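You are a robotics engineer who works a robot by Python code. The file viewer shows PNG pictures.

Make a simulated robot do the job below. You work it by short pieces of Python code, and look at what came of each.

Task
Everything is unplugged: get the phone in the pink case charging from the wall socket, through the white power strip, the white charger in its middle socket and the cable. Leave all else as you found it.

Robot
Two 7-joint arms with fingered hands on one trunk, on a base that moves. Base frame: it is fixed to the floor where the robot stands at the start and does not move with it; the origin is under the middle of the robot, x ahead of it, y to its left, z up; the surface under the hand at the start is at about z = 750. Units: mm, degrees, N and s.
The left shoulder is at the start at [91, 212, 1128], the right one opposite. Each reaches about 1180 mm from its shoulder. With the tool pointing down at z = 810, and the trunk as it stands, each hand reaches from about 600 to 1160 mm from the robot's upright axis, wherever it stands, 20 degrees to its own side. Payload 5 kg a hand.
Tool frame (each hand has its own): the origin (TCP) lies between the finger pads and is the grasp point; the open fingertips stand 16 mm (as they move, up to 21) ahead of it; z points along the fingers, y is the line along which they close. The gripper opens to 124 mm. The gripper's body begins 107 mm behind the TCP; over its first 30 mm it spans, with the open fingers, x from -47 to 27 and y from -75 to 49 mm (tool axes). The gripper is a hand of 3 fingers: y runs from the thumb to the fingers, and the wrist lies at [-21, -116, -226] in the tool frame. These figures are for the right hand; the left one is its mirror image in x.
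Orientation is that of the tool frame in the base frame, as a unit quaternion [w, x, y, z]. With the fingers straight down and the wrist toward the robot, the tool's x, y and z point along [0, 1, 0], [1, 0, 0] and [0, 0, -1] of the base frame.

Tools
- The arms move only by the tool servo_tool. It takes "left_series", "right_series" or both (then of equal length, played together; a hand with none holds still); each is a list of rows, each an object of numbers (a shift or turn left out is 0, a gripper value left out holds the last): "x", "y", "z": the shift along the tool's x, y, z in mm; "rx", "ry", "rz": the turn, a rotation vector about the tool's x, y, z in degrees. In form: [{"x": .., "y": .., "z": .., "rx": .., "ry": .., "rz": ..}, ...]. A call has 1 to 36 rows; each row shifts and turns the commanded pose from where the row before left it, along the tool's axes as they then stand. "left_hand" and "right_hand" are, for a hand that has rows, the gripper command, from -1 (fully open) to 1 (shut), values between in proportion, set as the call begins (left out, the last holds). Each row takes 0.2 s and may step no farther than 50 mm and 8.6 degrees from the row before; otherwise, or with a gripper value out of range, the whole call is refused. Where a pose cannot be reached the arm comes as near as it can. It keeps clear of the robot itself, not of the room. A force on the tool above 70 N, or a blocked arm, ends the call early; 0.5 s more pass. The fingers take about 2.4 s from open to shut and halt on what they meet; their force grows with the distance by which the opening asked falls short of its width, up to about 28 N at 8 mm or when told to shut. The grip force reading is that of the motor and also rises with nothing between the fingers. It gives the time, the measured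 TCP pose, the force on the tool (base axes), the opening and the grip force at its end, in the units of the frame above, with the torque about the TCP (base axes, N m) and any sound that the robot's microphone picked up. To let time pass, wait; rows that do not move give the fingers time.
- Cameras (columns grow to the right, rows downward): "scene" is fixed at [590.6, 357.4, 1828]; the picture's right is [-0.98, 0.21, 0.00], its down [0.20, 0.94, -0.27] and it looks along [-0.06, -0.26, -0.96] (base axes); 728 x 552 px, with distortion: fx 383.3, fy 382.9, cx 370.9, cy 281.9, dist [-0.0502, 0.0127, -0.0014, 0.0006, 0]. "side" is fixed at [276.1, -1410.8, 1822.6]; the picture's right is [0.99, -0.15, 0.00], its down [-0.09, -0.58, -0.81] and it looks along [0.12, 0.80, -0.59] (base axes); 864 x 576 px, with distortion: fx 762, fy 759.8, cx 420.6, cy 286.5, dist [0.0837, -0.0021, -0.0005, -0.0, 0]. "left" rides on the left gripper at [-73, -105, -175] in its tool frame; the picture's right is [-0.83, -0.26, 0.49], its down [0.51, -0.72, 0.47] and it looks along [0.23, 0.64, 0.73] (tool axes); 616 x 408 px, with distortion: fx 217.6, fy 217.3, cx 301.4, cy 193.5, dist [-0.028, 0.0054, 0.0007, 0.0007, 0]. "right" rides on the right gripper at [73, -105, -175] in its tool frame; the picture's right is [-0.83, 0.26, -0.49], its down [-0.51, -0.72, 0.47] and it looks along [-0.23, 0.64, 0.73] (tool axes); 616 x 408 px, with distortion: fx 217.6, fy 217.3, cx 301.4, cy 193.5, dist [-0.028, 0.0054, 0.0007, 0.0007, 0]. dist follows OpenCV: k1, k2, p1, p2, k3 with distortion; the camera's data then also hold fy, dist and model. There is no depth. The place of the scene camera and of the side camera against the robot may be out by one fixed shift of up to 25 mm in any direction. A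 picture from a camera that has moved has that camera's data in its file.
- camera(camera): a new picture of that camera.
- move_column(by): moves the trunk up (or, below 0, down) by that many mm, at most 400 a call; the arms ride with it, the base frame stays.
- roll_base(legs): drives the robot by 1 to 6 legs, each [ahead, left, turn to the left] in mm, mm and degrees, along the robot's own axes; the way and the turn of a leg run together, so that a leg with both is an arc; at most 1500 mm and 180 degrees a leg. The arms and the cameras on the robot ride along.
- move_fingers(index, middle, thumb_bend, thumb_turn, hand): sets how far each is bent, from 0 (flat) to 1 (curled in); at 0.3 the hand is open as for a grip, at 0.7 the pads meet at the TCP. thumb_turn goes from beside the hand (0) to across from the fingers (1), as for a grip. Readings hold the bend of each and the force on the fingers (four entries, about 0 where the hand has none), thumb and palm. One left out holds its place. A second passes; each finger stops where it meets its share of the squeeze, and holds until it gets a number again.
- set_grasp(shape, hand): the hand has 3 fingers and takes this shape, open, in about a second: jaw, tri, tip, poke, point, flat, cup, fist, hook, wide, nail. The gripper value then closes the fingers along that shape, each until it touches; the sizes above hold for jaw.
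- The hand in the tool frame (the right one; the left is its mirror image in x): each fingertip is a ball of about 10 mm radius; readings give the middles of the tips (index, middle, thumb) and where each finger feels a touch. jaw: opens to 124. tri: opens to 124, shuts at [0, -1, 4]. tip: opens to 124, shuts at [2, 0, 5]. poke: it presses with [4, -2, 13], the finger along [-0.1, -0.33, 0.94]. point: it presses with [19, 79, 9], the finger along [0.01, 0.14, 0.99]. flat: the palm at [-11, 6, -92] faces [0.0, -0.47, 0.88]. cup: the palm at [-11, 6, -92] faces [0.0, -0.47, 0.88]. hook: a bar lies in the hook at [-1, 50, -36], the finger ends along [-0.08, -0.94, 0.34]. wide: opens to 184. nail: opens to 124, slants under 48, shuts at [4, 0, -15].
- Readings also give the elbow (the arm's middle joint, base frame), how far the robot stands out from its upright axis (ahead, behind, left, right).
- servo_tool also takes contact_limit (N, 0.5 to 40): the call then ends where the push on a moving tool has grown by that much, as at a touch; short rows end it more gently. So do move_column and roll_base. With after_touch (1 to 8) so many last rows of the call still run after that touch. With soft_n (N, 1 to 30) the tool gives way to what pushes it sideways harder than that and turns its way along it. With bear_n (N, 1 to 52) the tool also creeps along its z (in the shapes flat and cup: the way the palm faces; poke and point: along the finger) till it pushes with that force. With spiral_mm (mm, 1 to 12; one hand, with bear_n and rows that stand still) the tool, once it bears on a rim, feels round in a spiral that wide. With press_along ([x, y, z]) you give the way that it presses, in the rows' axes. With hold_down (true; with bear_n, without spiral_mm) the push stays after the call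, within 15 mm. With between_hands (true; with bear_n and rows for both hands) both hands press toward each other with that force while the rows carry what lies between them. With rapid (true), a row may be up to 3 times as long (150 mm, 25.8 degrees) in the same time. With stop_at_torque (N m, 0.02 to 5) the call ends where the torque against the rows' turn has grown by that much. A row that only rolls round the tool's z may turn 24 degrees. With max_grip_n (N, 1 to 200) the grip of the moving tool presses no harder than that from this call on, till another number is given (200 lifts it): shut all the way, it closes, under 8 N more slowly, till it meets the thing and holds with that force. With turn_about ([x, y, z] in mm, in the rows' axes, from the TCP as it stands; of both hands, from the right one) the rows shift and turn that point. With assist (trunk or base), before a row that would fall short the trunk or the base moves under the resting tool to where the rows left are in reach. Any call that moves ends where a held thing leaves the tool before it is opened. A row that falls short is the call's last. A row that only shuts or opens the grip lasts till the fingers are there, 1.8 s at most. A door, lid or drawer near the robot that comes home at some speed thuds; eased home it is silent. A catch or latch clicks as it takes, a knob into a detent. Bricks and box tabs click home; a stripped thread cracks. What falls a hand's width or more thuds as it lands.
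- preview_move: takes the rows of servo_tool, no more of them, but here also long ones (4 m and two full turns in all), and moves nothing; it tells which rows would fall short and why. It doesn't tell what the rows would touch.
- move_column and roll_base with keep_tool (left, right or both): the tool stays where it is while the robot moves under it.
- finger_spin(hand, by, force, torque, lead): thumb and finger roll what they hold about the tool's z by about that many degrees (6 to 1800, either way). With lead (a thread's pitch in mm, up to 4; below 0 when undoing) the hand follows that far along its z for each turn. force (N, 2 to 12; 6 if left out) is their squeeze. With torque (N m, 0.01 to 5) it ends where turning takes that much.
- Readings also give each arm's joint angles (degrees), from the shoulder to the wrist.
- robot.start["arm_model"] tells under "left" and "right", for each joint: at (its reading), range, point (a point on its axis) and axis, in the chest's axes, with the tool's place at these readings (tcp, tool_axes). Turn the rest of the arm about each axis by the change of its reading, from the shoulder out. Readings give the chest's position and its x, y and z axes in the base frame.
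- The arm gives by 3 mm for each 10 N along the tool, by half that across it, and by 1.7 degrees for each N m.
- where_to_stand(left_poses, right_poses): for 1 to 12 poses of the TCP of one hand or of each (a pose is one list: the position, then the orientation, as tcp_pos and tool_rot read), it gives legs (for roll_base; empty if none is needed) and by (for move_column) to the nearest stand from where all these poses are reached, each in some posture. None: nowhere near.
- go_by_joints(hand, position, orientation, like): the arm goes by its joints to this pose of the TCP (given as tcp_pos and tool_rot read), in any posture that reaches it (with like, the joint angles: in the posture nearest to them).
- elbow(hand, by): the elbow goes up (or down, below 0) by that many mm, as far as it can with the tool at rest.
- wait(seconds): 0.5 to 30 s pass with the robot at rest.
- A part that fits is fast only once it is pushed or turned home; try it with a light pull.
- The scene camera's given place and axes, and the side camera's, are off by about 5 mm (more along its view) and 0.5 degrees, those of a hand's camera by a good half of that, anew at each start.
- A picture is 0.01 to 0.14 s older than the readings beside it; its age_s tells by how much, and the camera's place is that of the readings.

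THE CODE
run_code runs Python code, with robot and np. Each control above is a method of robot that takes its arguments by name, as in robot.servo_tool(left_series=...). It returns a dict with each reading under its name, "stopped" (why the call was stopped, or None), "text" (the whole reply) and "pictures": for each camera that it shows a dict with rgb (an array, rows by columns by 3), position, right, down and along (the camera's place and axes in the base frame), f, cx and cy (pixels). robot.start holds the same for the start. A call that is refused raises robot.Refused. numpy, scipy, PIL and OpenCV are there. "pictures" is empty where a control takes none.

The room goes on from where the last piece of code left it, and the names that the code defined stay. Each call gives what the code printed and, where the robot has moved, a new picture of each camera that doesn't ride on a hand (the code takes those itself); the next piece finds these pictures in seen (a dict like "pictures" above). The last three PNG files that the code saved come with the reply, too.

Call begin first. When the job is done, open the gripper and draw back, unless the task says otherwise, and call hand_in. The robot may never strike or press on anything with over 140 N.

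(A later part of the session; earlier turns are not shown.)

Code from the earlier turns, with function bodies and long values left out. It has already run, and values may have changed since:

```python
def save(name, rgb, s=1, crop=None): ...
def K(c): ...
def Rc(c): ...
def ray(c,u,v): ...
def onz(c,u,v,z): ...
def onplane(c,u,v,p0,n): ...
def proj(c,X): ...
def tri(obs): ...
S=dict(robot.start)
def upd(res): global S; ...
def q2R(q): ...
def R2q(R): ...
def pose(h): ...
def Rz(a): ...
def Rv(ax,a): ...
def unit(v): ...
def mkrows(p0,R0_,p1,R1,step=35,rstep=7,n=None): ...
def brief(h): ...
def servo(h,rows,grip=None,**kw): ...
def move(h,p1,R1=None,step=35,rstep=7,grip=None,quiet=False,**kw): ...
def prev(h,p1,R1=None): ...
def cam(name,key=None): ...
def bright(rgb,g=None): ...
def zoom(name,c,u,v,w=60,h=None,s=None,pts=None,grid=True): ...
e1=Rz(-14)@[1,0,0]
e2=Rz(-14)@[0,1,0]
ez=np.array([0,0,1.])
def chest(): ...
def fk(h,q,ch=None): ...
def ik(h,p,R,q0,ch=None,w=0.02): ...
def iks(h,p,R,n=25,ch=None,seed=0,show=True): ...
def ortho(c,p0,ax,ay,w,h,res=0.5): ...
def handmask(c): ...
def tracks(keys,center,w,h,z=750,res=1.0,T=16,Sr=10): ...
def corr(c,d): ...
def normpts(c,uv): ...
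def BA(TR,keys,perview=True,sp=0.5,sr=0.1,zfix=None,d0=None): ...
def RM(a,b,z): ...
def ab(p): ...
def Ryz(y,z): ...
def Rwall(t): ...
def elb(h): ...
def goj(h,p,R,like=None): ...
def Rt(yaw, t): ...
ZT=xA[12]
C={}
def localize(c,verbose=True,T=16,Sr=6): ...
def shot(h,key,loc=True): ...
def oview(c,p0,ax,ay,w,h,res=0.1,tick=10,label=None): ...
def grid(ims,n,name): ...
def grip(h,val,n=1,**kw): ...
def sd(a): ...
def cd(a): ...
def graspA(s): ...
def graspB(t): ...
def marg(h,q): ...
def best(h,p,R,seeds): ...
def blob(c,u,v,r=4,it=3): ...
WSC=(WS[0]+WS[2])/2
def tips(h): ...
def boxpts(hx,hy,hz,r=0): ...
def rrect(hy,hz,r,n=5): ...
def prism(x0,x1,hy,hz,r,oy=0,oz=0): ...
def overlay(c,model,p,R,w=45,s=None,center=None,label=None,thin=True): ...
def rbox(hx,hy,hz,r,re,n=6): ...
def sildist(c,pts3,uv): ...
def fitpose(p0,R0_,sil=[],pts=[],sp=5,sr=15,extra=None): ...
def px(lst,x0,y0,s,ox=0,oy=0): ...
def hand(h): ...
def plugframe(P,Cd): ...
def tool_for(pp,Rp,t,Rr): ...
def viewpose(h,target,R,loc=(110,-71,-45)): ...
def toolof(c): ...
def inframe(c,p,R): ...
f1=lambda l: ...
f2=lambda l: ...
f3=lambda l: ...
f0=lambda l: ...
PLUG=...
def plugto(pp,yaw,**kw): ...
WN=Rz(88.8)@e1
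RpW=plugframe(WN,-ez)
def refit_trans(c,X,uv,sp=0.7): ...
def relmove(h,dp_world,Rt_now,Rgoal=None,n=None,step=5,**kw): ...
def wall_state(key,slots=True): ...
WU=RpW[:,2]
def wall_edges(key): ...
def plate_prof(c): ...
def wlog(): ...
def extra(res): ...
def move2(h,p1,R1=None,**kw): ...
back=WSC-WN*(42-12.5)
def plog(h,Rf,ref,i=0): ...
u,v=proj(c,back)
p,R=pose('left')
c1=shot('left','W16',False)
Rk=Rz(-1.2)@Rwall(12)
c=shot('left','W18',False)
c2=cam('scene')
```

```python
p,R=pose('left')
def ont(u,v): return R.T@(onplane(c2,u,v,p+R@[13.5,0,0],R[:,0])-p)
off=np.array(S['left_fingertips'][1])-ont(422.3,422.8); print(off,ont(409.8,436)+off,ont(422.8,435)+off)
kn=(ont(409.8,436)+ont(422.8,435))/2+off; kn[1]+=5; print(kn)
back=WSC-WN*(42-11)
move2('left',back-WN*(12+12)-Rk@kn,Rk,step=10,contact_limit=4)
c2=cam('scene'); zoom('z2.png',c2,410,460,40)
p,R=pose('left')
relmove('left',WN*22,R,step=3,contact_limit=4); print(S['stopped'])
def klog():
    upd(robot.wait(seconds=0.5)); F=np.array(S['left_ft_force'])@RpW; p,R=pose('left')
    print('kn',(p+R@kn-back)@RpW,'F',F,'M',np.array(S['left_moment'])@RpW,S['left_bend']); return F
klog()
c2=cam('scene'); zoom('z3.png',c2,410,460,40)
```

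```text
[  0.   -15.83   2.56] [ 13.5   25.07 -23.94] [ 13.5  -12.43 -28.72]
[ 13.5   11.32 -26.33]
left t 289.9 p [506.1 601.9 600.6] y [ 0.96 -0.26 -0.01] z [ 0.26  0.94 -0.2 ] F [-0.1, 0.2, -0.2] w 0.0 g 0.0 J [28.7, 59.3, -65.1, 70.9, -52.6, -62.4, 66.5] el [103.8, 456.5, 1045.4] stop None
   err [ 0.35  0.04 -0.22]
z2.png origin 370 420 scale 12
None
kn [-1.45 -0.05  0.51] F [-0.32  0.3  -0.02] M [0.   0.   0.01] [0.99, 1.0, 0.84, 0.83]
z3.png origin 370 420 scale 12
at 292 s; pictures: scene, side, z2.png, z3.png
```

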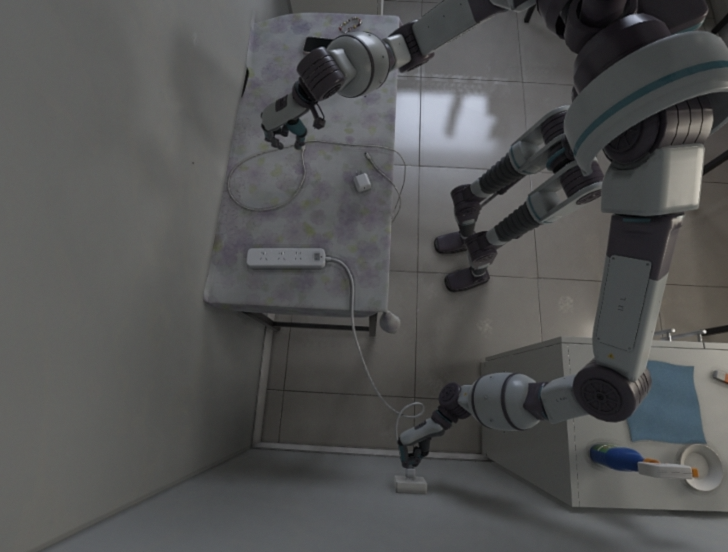

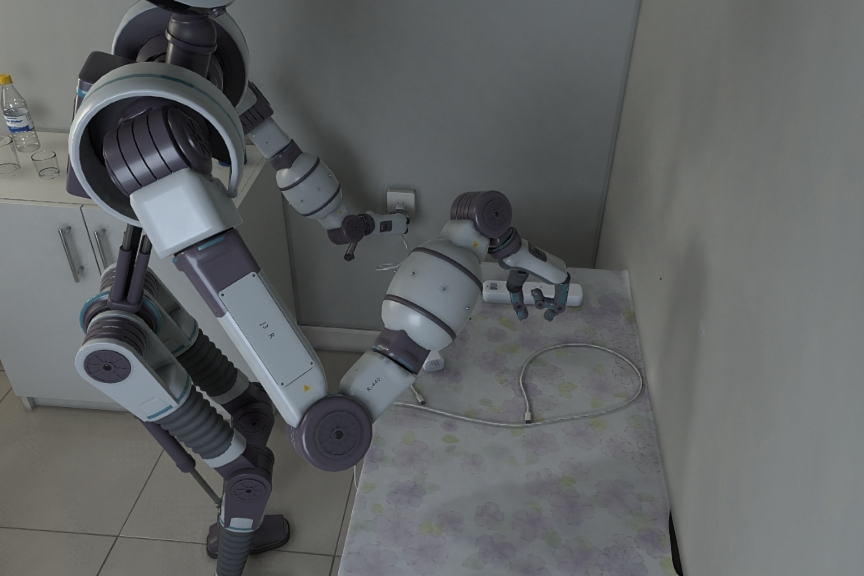

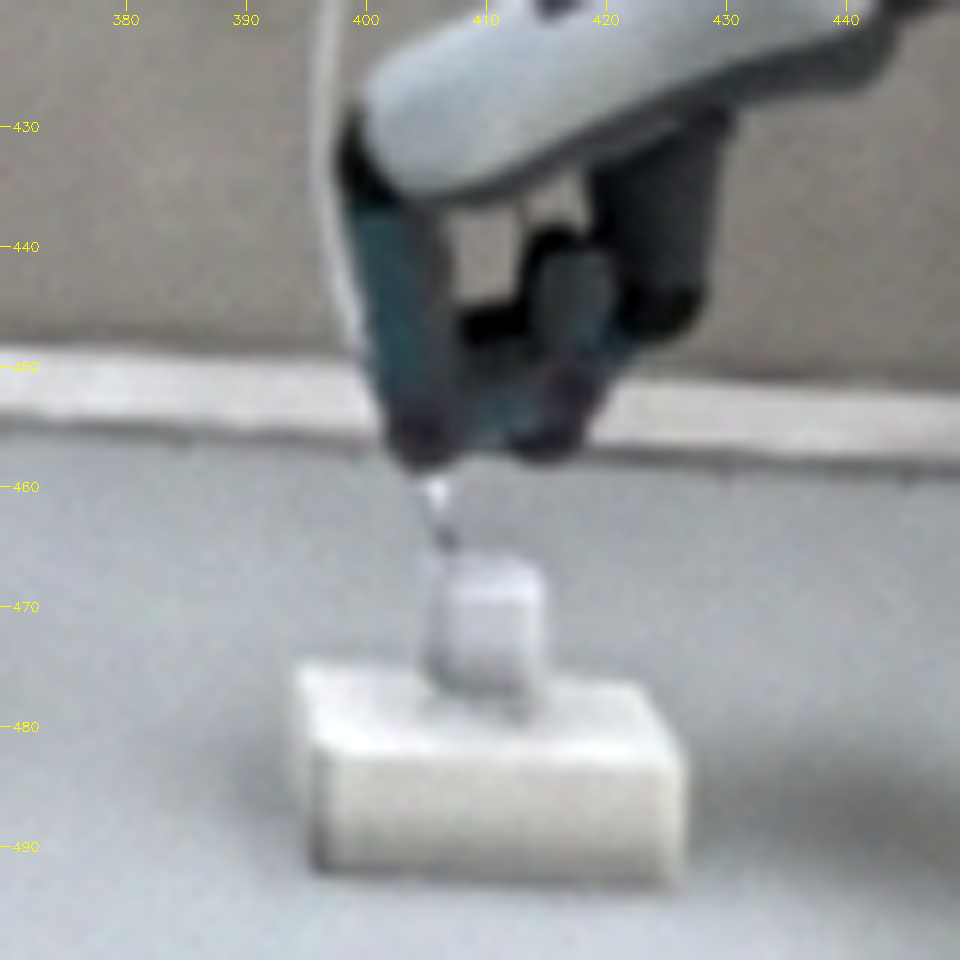

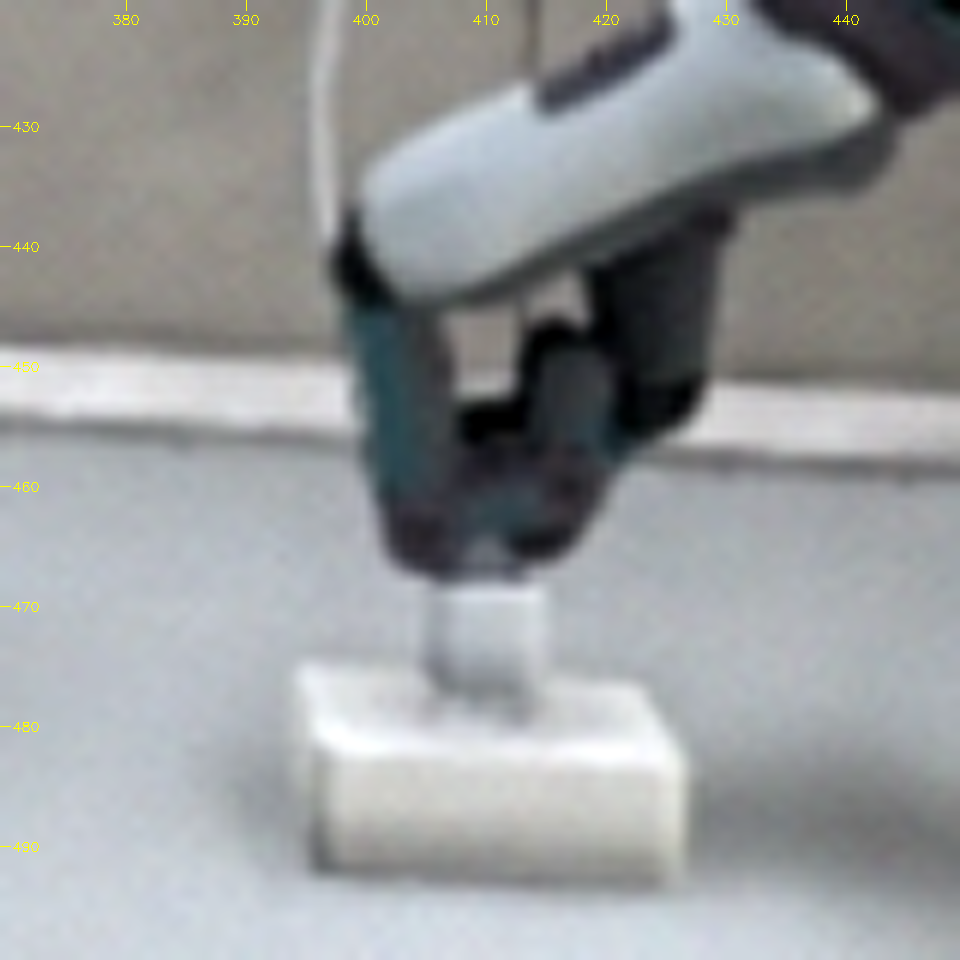

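```python
p,R=pose('left')
relmove('left',-WN*4-WU*14,R,step=4,contact_limit=4); print(S['stopped'])
kn=kn+R.T@(WU*14)
relmove('left',WN*24,R,step=3,contact_limit=4); print(S['stopped']); F=klog()
c2=cam('scene'); zoom('z2.png',c2,410,460,40)
if F[0]<-1.0:
    for i in range(10):
        res=relmove('left',WN*3-WU*0.3,R)
        s_=[l for l in res['text'].split('\n') if 'sound' in l or 'click' in l]
        if s_: print(s_)
        F=klog()
        if F[0]<-44: break
c2=cam('scene'); zoom('z3.png',c2,410,460,40)
```

```text
None
stopped in row 4 (left hand): the force on the tool changed by as much as was asked; the commanded pose now lies on the row's line, as far along as the tool got
kn [-0.24 -0.02  0.88] F [-1.17 -0.1  -0.51] M [-0.04  0.    0.  ] [0.99, 1.0, 0.84, 0.83]
z2.png origin 370 420 scale 12
kn [-0.11  1.31  0.17] F [-6.13  1.2   0.32] M [-0.02 -0.17  0.1 ] [0.99, 1.0, 0.84, 0.83]
kn [-0.09  0.81  0.02] F [-10.33  -0.5    0.11] M [ 0.04 -0.28  0.22] [0.99, 1.0, 0.84, 0.83]
kn [0.1  0.31 1.47] F [-15.09   1.5    1.3 ] M [-0.05 -0.35  0.26] [0.99, 1.0, 0.84, 0.83]
kn [ 0.07 -0.16  1.19] F [-20.31   1.8    1.16] M [ 0.03 -0.49  0.37] [0.99, 1.0, 0.84, 0.83]
kn [0.44 0.43 1.22] F [-24.54   3.1    1.59] M [-0.08 -0.61  0.46] [1.0, 1.0, 0.85, 0.83]
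kn [-0.15 -0.25  1.92] F [-28.56   3.8    2.06] M [-0.05 -0.7   0.55] [1.0, 1.0, 0.85, 0.83]
kn [ 4.13 -0.25  0.8 ] F [-27.57   0.6    1.89] M [ 0.05 -0.69  0.55] [1.0, 1.0, 0.85, 0.83]
kn [ 4.73 -0.3   1.27] F [-32.91   0.     3.97] M [ 0.05 -0.78  0.69] [1.0, 1.0, 0.85, 0.83]
kn [ 4.97 -0.68  1.54] F [-36.29   0.2    2.19] M [ 0.05 -0.85  0.75] [1.0, 1.0, 0.85, 0.83]
kn [ 4.91 -1.17  1.35] F [-42.08  -0.6    3.77] M [ 0.1  -0.99  0.9 ] [1.0, 1.0, 0.85, 0.83]
z3.png origin 370 420 scale 12
at 306 s; pictures: scene, side, z2.png, z3.png
```

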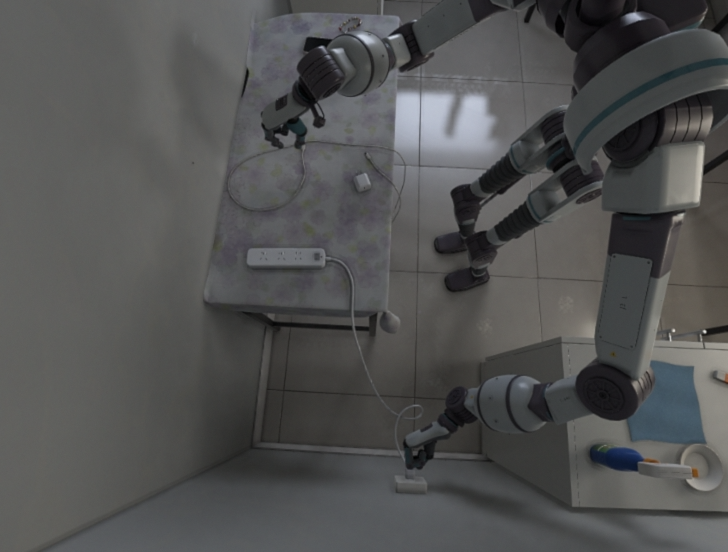

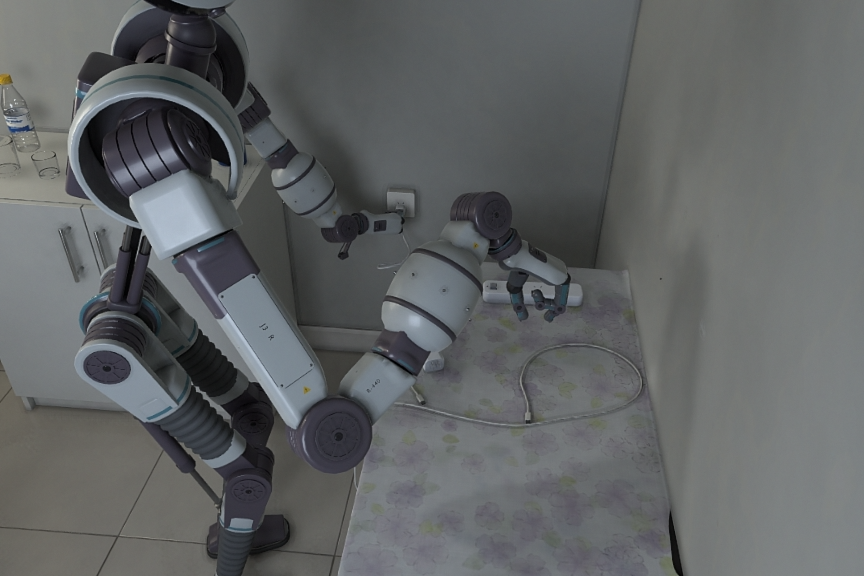

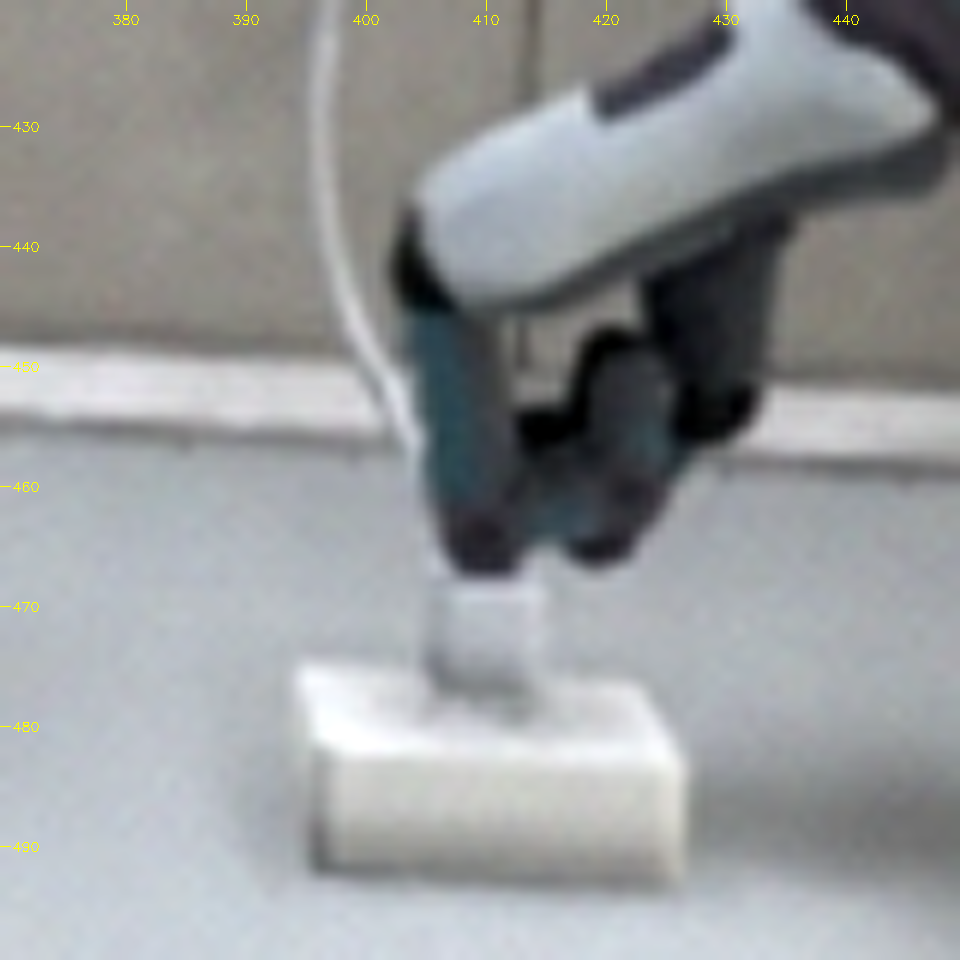

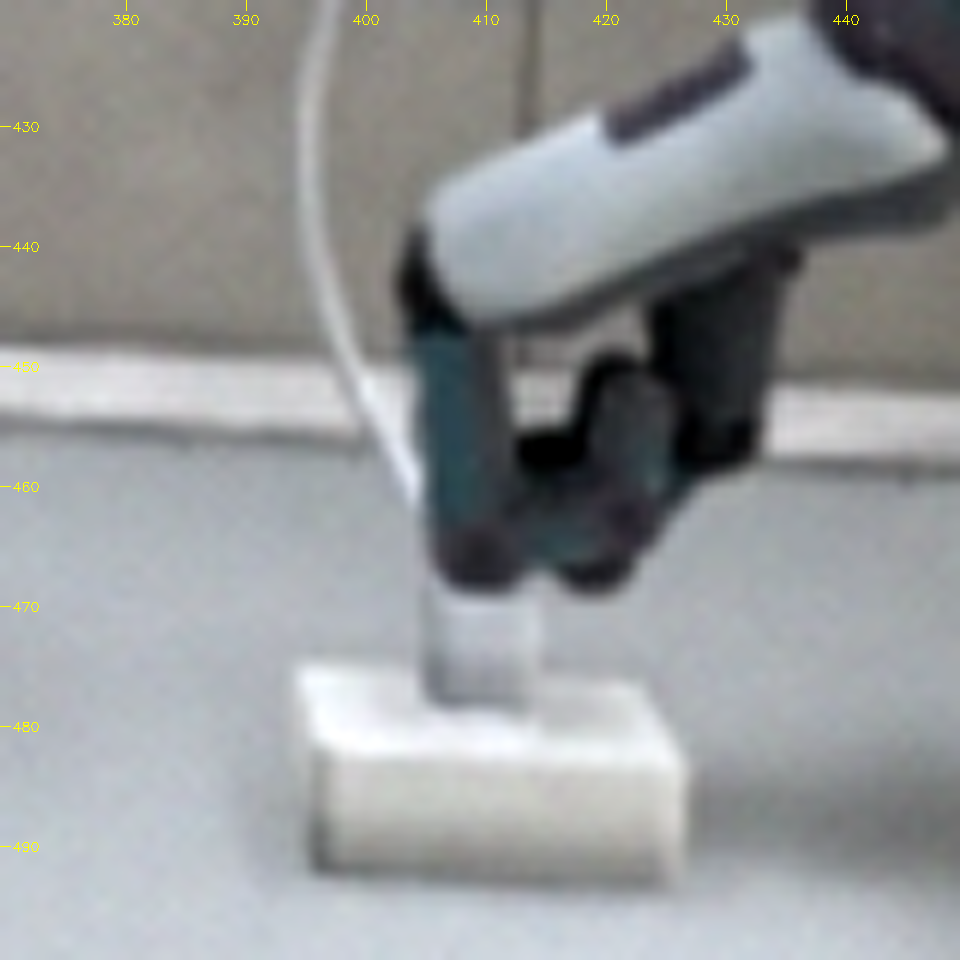

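```python
p,R=pose('left'); relmove('left',-WN*60+WU*3,R,step=6)
move2('left',RM(375,680,700),Rwall(60),step=15,rstep=5); elb('left')
upd(robot.set_grasp(shape='jaw',hand='left')); print(S['left_fingertips'],S['left_bend'])
c1=shot('left','W19',False)
grid([overlay(c1,PLUG,WSC-WN*(29-16),RpW,35,9),overlay(c1,[],WSC-WN*(29-16),RpW,35,9)],2,'z1.png')
```

```text
left t 311.3 p [530.5 567.9 699.8] y [ 0.97 -0.24 -0.  ] z [ 0.12  0.49 -0.87] F [0.2, -0.2, 0.8] w 0.0 g 0.1 J [33.4, 82.5, -60.1, 91.9, -5.6, -22.5, 62.0] el [89.6, 531.5, 1224.1] stop None
   err [ 2.13 -1.18 -0.2 ]
   elbow room [ -41.64  537.39 1224.1 ]
[[-9.6, 64.3, 6.1], [15.3, 67.2, 4.9], [-2.4, -67.8, 3.8]] [0.33, 0.33, 0.33, 0.96]
at 313 s; pictures: scene, side, z1.png
```

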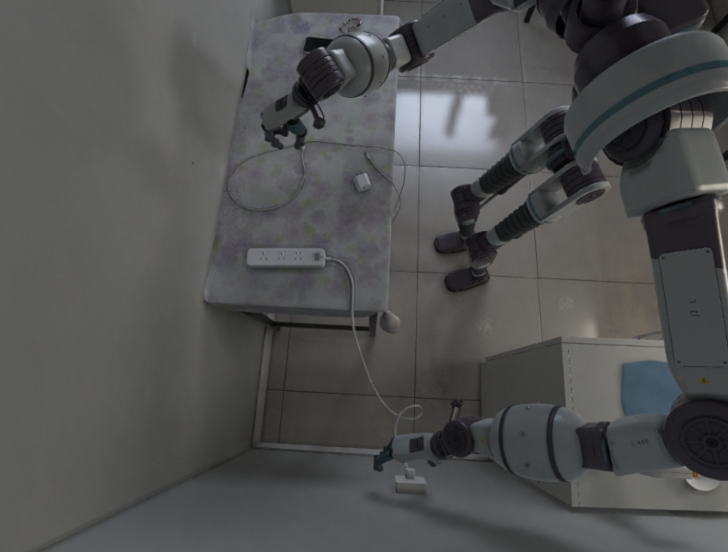

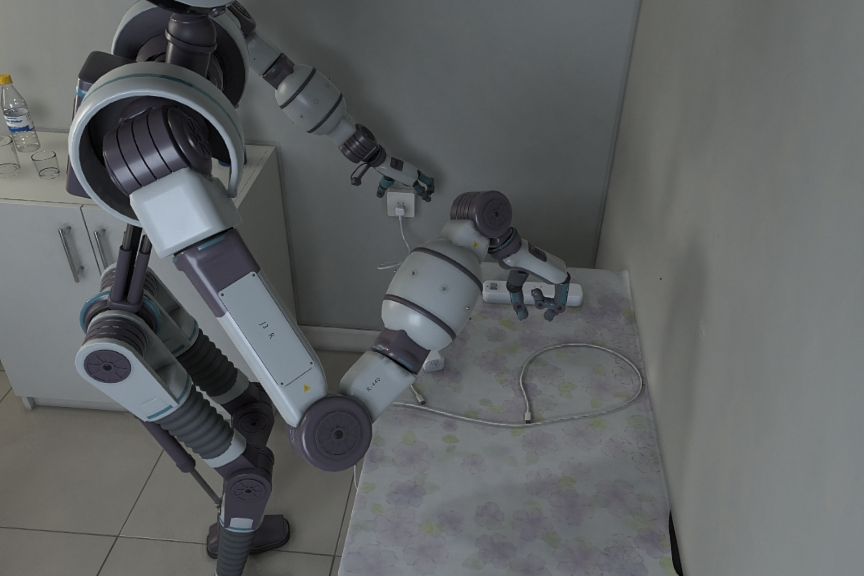

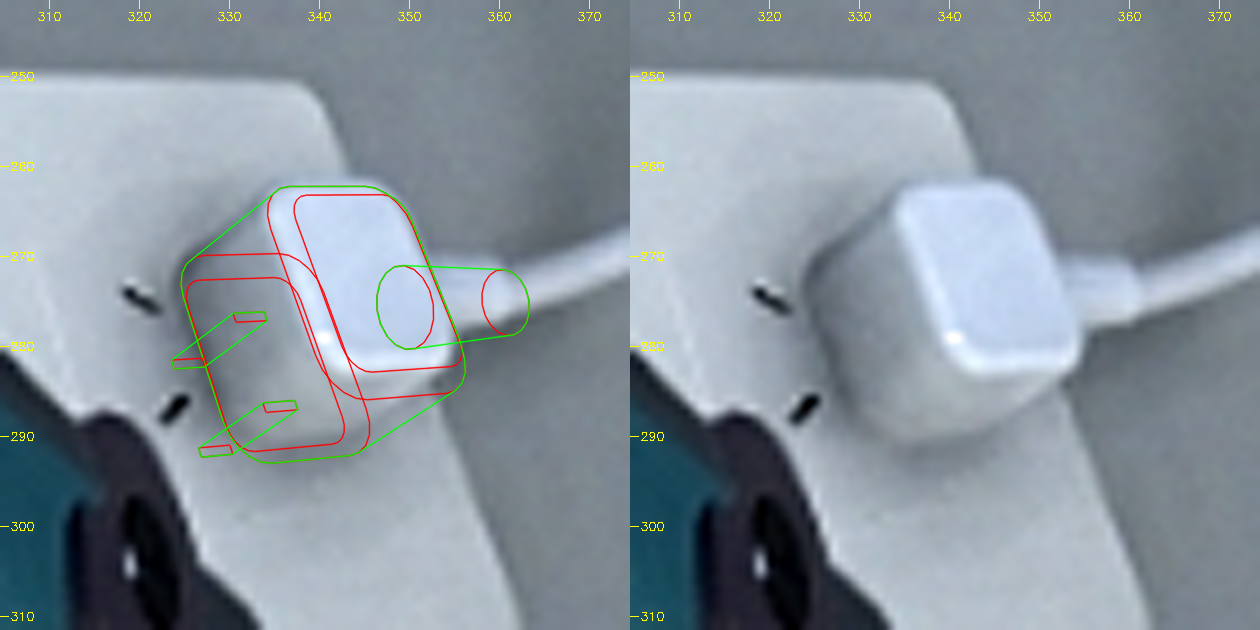

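```python
move('left',RM(430,620,830),Rwall(60),quiet=True); elb('left')
move('left',RM(600,420,950),Rwall(70),quiet=True); elb('left')
move('right',RM(720,-300,920),Rt(-14,0),quiet=True)
move('left',RM(780,220,860),Rt(-14,0)); elb('left')
c1=shot('left','S1')
move('left',RM(830,190,830),Rt(-14,-15)); c2=shot('left','S2')
move('left',RM(760,240,830),Rt(-14,0)); c3=shot('left','S3')
grid([oview(c,RM(745,125,778),e1,-e2,260,90,0.22,label=k) for k,c in (('S1',c1),('S2',c2),('S3',c3))],1,'z1.png')
```

```text
elbow room [ -52.97  543.94 1288.1 ]
   elbow room [  77.34  531.4  1178.5 ]
left t 320.3 p [810.7  23.6 858.4] y [ 0.97 -0.24 -0.  ] z [-0. -0. -1.] F [-0.8, 0.3, 0.6] w 123.6 g 0.0 J [66.4, 38.6, -53.7, 91.8, 40.1, -63.2, 30.1] el [349.1, 337.6, 1055.9] stop None
   err [ 0.65 -1.17 -1.6 ] 0.24
   elbow room [ 257.06  412.03 1055.9 ]
localize 331 [-0.6  -0.67  0.39  0.01 -0.16  0.19] res 0.08
left t 321.4 p [848.7 -15.7 831.3] y [ 0.94 -0.24 -0.26] z [-0.25  0.06 -0.97] F [0.0, 0.7, 0.5] w 123.6 g 0.1 J [74.7, 26.1, -56.8, 71.3, 47.6, -72.8, 21.8] el [424.5, 244.6, 1071.3] stop None
   err [-2.61  0.74  1.3 ] 0.1
localize 258 [-0.77  0.9   0.68  0.03 -0.12 -0.04] res 0.09
left t 322.6 p [797.8  47.8 829.6] y [ 0.97 -0.24  0.  ] z [ 0.  0. -1.] F [-0.8, -0.3, 0.3] w 123.6 g 0.0 J [63.6, 40.9, -53.6, 92.4, 39.4, -59.9, 29.8] el [328.7, 352.0, 1048.8] stop None
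   err [ 2.31 -1.21 -0.4 ] 0.03
localize 318 [-0.91 -0.28 -0.8   0.01 -0.01  0.04] res 0.08
at 323 s; pictures: scene, side, z1.png
```

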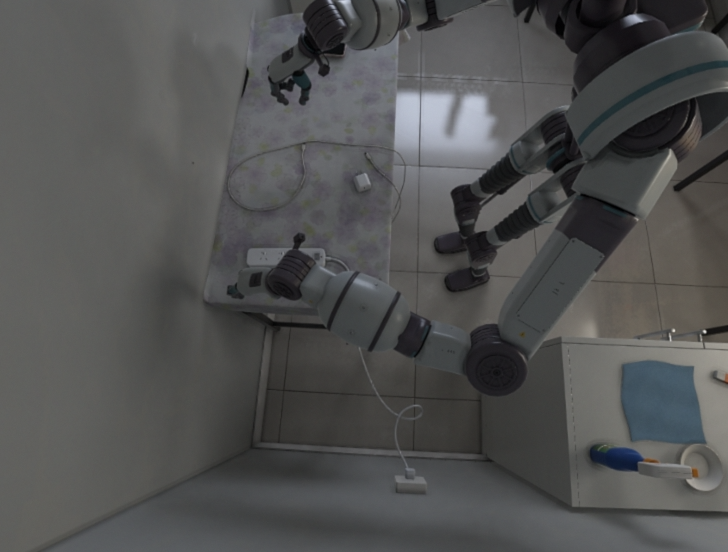

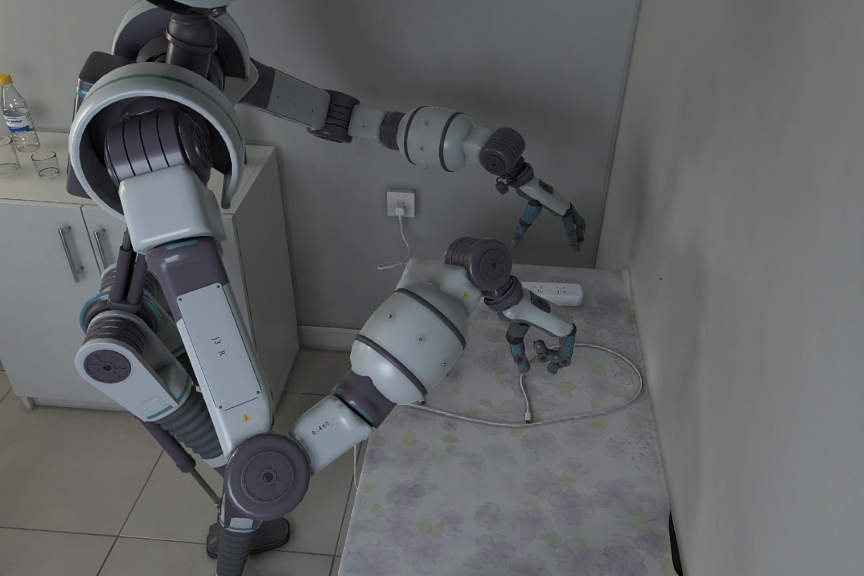

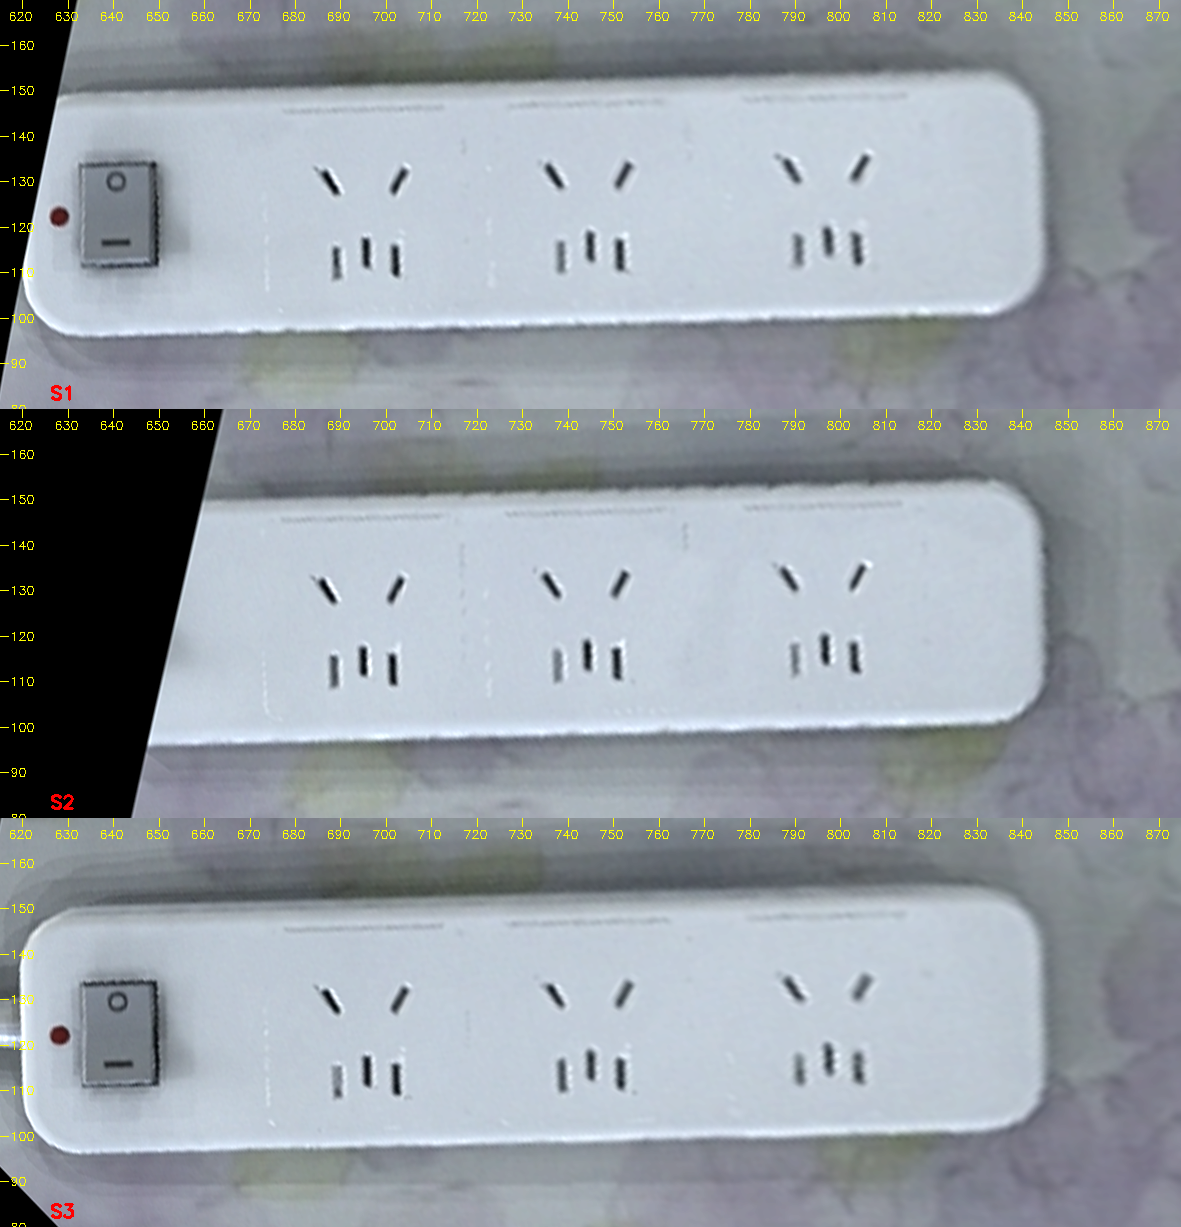

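```python
guess=[(738.6,113.5),(745,115.8),(751.6,114),(737,131.2),(752.4,131.5),(689.2,112),(702.3,112.5),(790.5,115),(803.7,115.3)]
def slots(keys,guess,z=778):
    out=[]
    for g in guess:
        X=RM(g[0],g[1],z)
        obs=[(C[k],*blob(C[k],*proj(C[k],X))) for k in keys]
        X,rs=tri(obs); out.append(X); print(ab(X),rs)
    return np.array(out)
SS=slots(['S1','S2','S3'],guess)
d=(SS[7]+SS[8]-SS[5]-SS[6]); print('strip yaw room',np.degrees(np.arctan2(d@e2,d@e1)))
grid([oview(C[k],RM(517,-125,763),e1,-e2,90,90,0.22,label=k) for k in ['R6','R7','R8','R9','L6','L5']],3,'z1.png')
print({k:ab(C[k]['position']).round(0) for k in ['R6','R7','R8','R9','L6','L5']})
```

```text
[737.98 113.57 779.81] [0.1  0.14 0.07]
[744.46 115.97 779.5 ] [0.1  0.06 0.05]
[750.91 114.06 779.52] [0.06 0.04 0.08]
[736.49 131.2  779.56] [0.14 0.08 0.07]
[751.6  131.47 779.54] [0.17 0.19 0.12]
[688.99 112.28 779.32] [0.09 0.11 0.04]
[701.87 112.66 779.52] [0.04 0.07 0.11]
[789.72 114.95 780.01] [0.14 0.05 0.18]
[802.78 115.26 779.59] [0.09 0.16 0.09]
strip yaw room 1.4939946586377464
{'R6': array([ 465., -243., 1011.]), 'R7': array([ 539., -135., 1042.]), 'R8': array([ 526., -176., 1003.]), 'R9': array([ 494.,   37., 1003.]), 'L6': array([ 550.,   97., 1038.]), 'L5': array([ 666.,  137., 1030.])}
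at 323 s; pictures: z1.png
```

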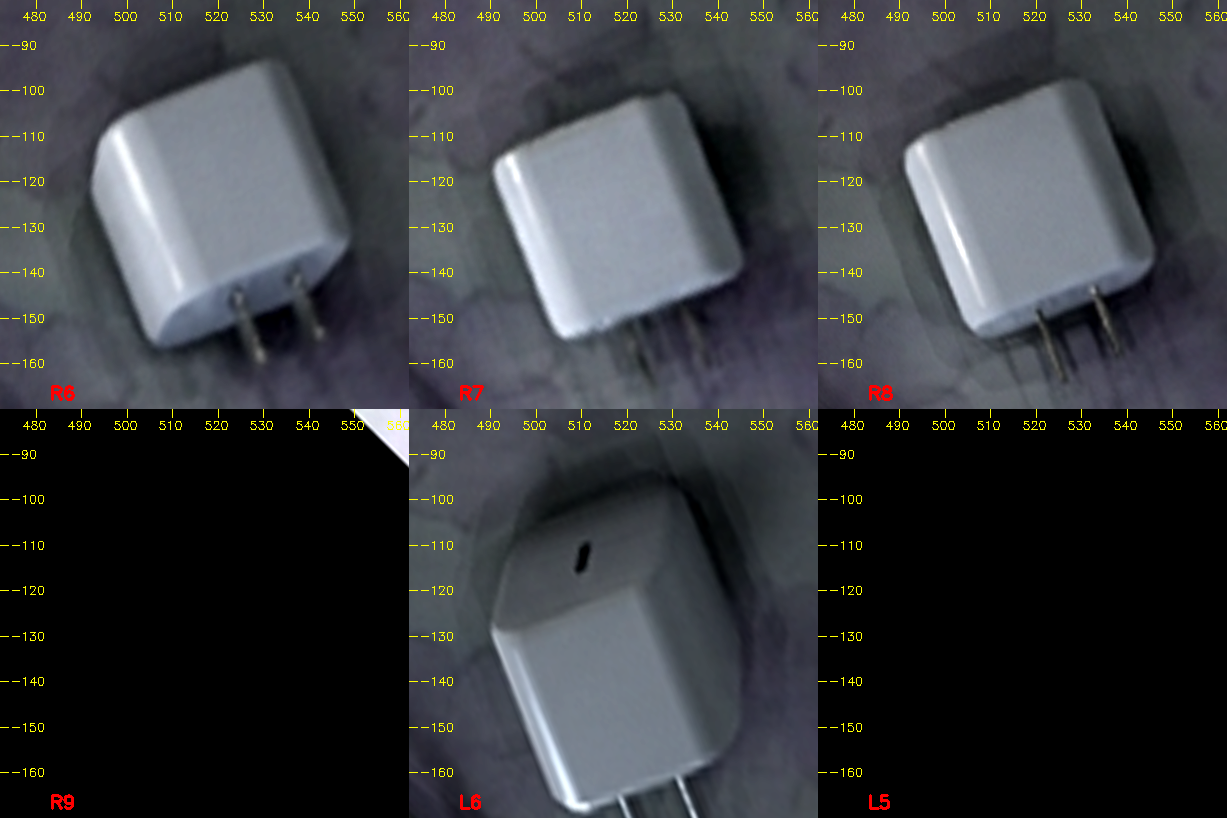

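```python
SC0=(SS[0]+SS[2])/2; SC0[2]=779.55; SU=Rz(1.5)@e1
# charger frame: x=P (pins), y=S (pin spacing), z=thickness
Pc=Rz(-68.5)@e1; Rc0=np.stack([Pc,np.cross(ez,Pc),ez],1); pc0=RM(518.5,-126.3,ZT+13.5)
CB=rbox(21,21,13.5,8,1.0); CBp=np.vstack(CB)
def pinsC(): return [prism(21,37,.7,3.1,.1,6.35,0),prism(21,37,.7,3.1,.1,-6.35,0)]
CHG=[[CB[3],CB[7],CB[0],CB[4]]]+pinsC()+[prism(-21.1,-21,1.3,4.2,1.2)]
grid([overlay(C[k],CHG,pc0,Rc0,38,6,label=k) for k in ['R5','R6','R7','R8','L6','R11']],3,'z1.png')
def graspC(t):
    R=Ryz([0,1,0],np.array([sd(t),0,-cd(t)])); return np.array([-4,0,1.5])-R@[0,0,4.3],R
gC=graspC(18)
RcI=np.stack([-ez,SU,np.cross(-ez,SU)],1); pcI=SC0+37*ez; print(RcI)
for sh in (0,-100):
    cp,cR=chest(); ch=(cp+sh*e1,cR)
    print('shift',sh,'pick'); iks('right',pc0+Rc0@gC[0],Rc0@gC[1],n=8,ch=ch)
    print('ins'); iks('right',pcI+RcI@gC[0],RcI@gC[1],n=8,ch=ch)
```

```text
[[-0.    0.98 -0.22]
 [-0.   -0.22 -0.98]
 [-1.    0.    0.  ]]
shift 0 pick
4 margin 16 [ 17.  21. -39. 128. -19. -90.  27.] el [  56. -512.  856.] wr [ 351. -209.  989.]
0 margin 16 [ 26.  30. -49. 128. -14. -94.  39.] el [ 120. -573.  887.] wr [ 351. -209.  990.]
1 margin 0 [  23.   27.  -45.  128.  164.   93. -146.] el [  97. -553.  875.] wr [ 351. -209.  990.]
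2 margin 0 [  92.   34. -122.  128. -164.   93.  -82.] el [ 438. -605. 1168.] wr [ 351. -209.  990.]
7 margin 0 [  92.   34. -122.  128. -164.   93.  -82.] el [ 438. -605. 1168.] wr [ 351. -209.  990.]
6 margin 0 [ -2. -23. -10. 128. -31. -67. -21.] el [ -80. -168.  892.] wr [ 351. -209.  990.]
ins
4 margin 52 [ 47.  29. -54.  90.   5. -12. 114.] el [ 266. -564.  935.] wr [ 588. -266.  871.]
1 margin 36 [  83.   33. -109.   90.  128.   31.   26.] el [ 419. -596. 1113.] wr [ 588. -266.  871.]
6 margin 32 [  34.   15.  -29.   90. -132.   22. -130.] el [ 193. -466.  866.] wr [ 588. -266.  871.]
7 margin 29 [  35.   17.  -33.   90. -135.   20. -124.] el [ 203. -485.  874.] wr [ 588. -266.  871.]
0 margin 27 [ 29.   4. -16.  90.  52. -32.  32.] el [ 162. -386.  846.] wr [ 588. -266.  871.]
2 margin 18 [  28.   -1.  -11.   90. -128.   36. -154.] el [ 153. -349.  843.] wr [ 588. -266.  871.]
5 margin 0 [  44.   27.  -50.   90. -164.   12.  -81.] el [ 254. -553.  922.] wr [ 588. -266.  871.]
shift -100 pick
1 margin 25 [  79.   42. -100.  119.   14.  -86.   77.] el [ 278. -628. 1112.] wr [ 351. -209.  990.]
0 margin 25 [ 33.  29. -45. 119.  -6. -89.  35.] el [  78. -546.  898.] wr [ 351. -209.  990.]
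2 margin 0 [  84.   41. -106.  119. -164.   84.  -99.] el [ 297. -623. 1137.] wr [ 351. -209.  990.]
7 margin 0 [  84.   41. -106.  119. -164.   84.  -99.] el [ 297. -623. 1137.] wr [ 351. -209.  990.]
6 margin 0 [ 12. -23.  -2. 119. -28. -69. -24.] el [ -72. -148.  871.] wr [ 351. -209.  990.]
ins
1 margin 47 [  81.   30. -100.   75.  112.   19.   42.] el [ 329. -545. 1098.] wr [ 588. -266.  871.]
4 margin 43 [ 60.  27. -64.  75.  -0.  -3. 129.] el [ 251. -529.  988.] wr [ 588. -266.  871.]
7 margin 41 [  51.   22.  -47.   75. -114.   11. -131.] el [ 212. -491.  938.] wr [ 588. -266.  871.]
6 margin 26 [  45.   15.  -32.   75. -112.   20. -146.] el [ 182. -441.  903.] wr [ 588. -266.  871.]
0 margin 24 [ 40.   1. -10.  75.  61. -34.  19.] el [ 151. -339.  874.] wr [ 588. -266.  871.]
5 margin 4 [  59.   27.  -62.   75. -160.    3.  -73.] el [ 246. -525.  982.] wr [ 588. -266.  871.]
2 margin 2 [  39.   -9.    4.   75. -125.   44. -170.] el [ 145. -261.  878.] wr [ 588. -266.  871.]
at 323 s; pictures: z1.png
```

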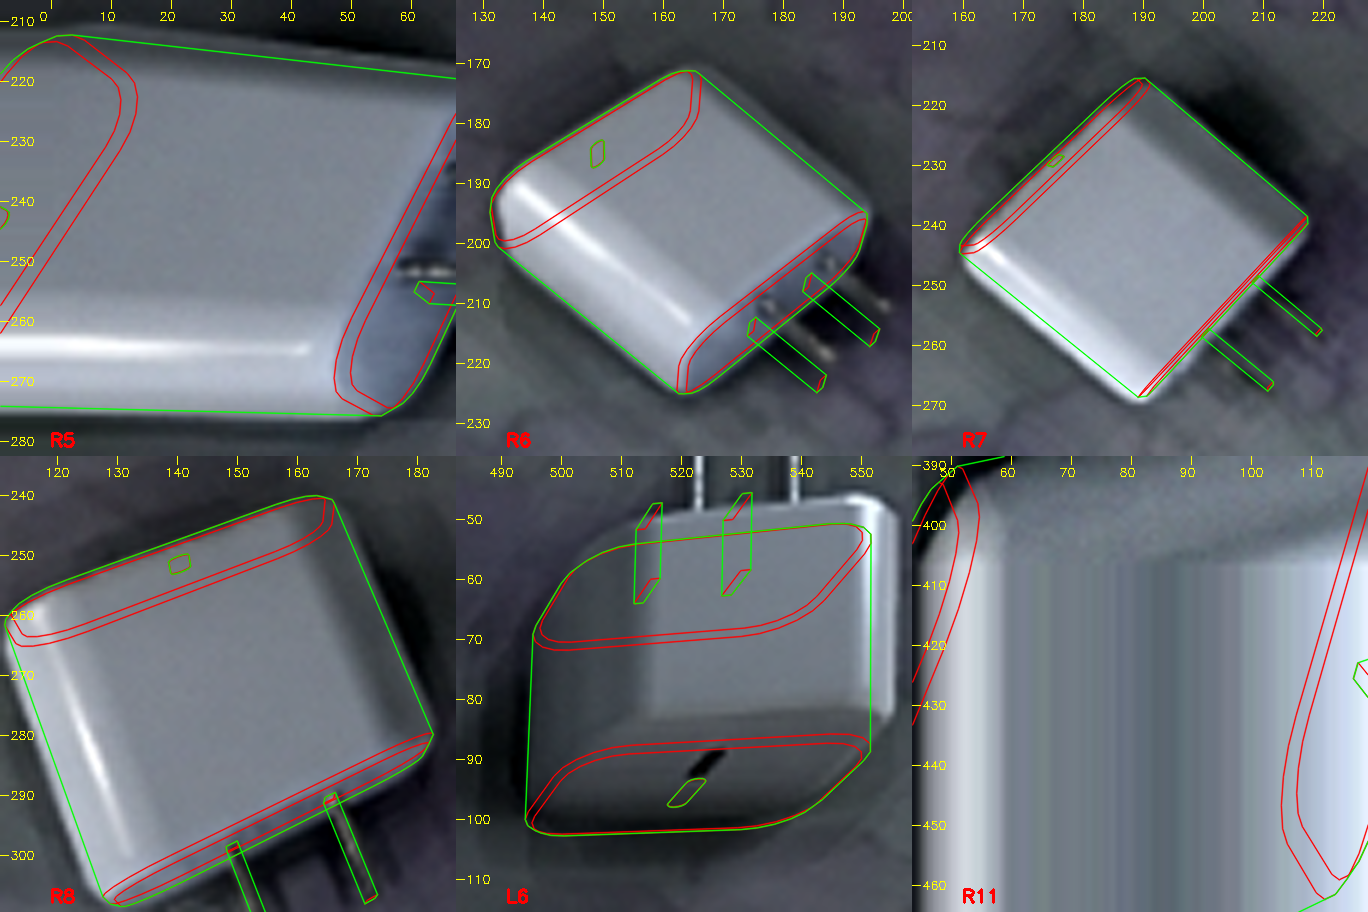

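```python
move('left',RM(760,260,960),Rt(-14,0),quiet=True)
upd(robot.set_grasp(shape='tri',hand='right'))
move('right',RM(640,-270,830),Rt(10,15)); elb('right'); c1=shot('right','G1')
move('right',RM(620,-190,830),Rt(0,-10)); elb('right'); c2=shot('right','G2')
pC=pc0+Rc0@gC[0]; RC=Rc0@gC[1]
move('right',pC-60*RC[:,2],RC,step=20,rstep=5); elb('right'); c3=shot('right','G3')
ks=['G1','G2','G3','L6']
grid([overlay(C[k],[],pc0,Rc0,50,6,label=k,center=pc0+Rc0@[6,0,0]) for k in ks],2,'z1.png')
print([np.round(proj(C[k],pc0+Rc0@[6,0,0])).astype(int)-50 for k in ks],[ab(C[k]['position']) for k in ks])
```

```text
right t 326.3 p [ 557.7 -417.   830.4] y [0.95 0.17 0.26] z [ 0.26  0.05 -0.96] F [-0.2, -0.8, -0.4] w 118.6 g 0.1 J [8.8, 47.0, -12.9, 128.6, 16.2, -52.1, 32.9] el [19.9, -706.5, 980.6] stop None
   err [ 2.03 -0.19  0.4 ] 0.36
   elbow room [ 190.23 -680.7   980.6 ]
localize 389 [ 0.24 -0.01 -0.98  0.04 -0.09 -0.06] res 0.13
right t 327.6 p [ 556.4 -331.8  829.1] y [ 0.98 -0.   -0.18] z [-0.18 -0.   -0.98] F [0.6, 0.2, -0.1] w 118.6 g 0.0 J [30.8, 34.2, -25.8, 124.6, 21.5, -93.3, 38.3] el [162.5, -616.7, 920.1] stop None
   err [ 0.78  2.55 -0.9 ] 0.29
   elbow room [ 306.87 -559.07  920.1 ]
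localize 492 [-0.32 -0.11  0.4   0.08 -0.09 -0.03] res 0.11
right t 329.6 p [ 468.7 -225.6  827.7] y [0.99 0.13 0.  ] z [ 0.04 -0.31 -0.95] F [-0.1, 0.7, -0.3] w 118.6 g 0.0 J [31.1, 27.9, -51.3, 133.4, -11.9, -102.7, 37.6] el [160.1, -560.1, 886.1] stop None
   err [-0.73 -1.28  2.18] 0.22
   elbow room [ 290.84 -504.73  886.1 ]
localize 209 [-0.22  1.33  0.46  0.05  0.07  0.02] res 0.15
[array([  2, 178]), array([120, 236]), array([227, 205]), array([471,  23])] [array([ 479.93, -268.45,  970.44]), array([ 532.92, -139.9 , 1019.23]), array([366.04, -34.69, 970.38]), array([ 550.03,   97.48, 1037.53])]
at 330 s; pictures: scene, side, z1.png
```

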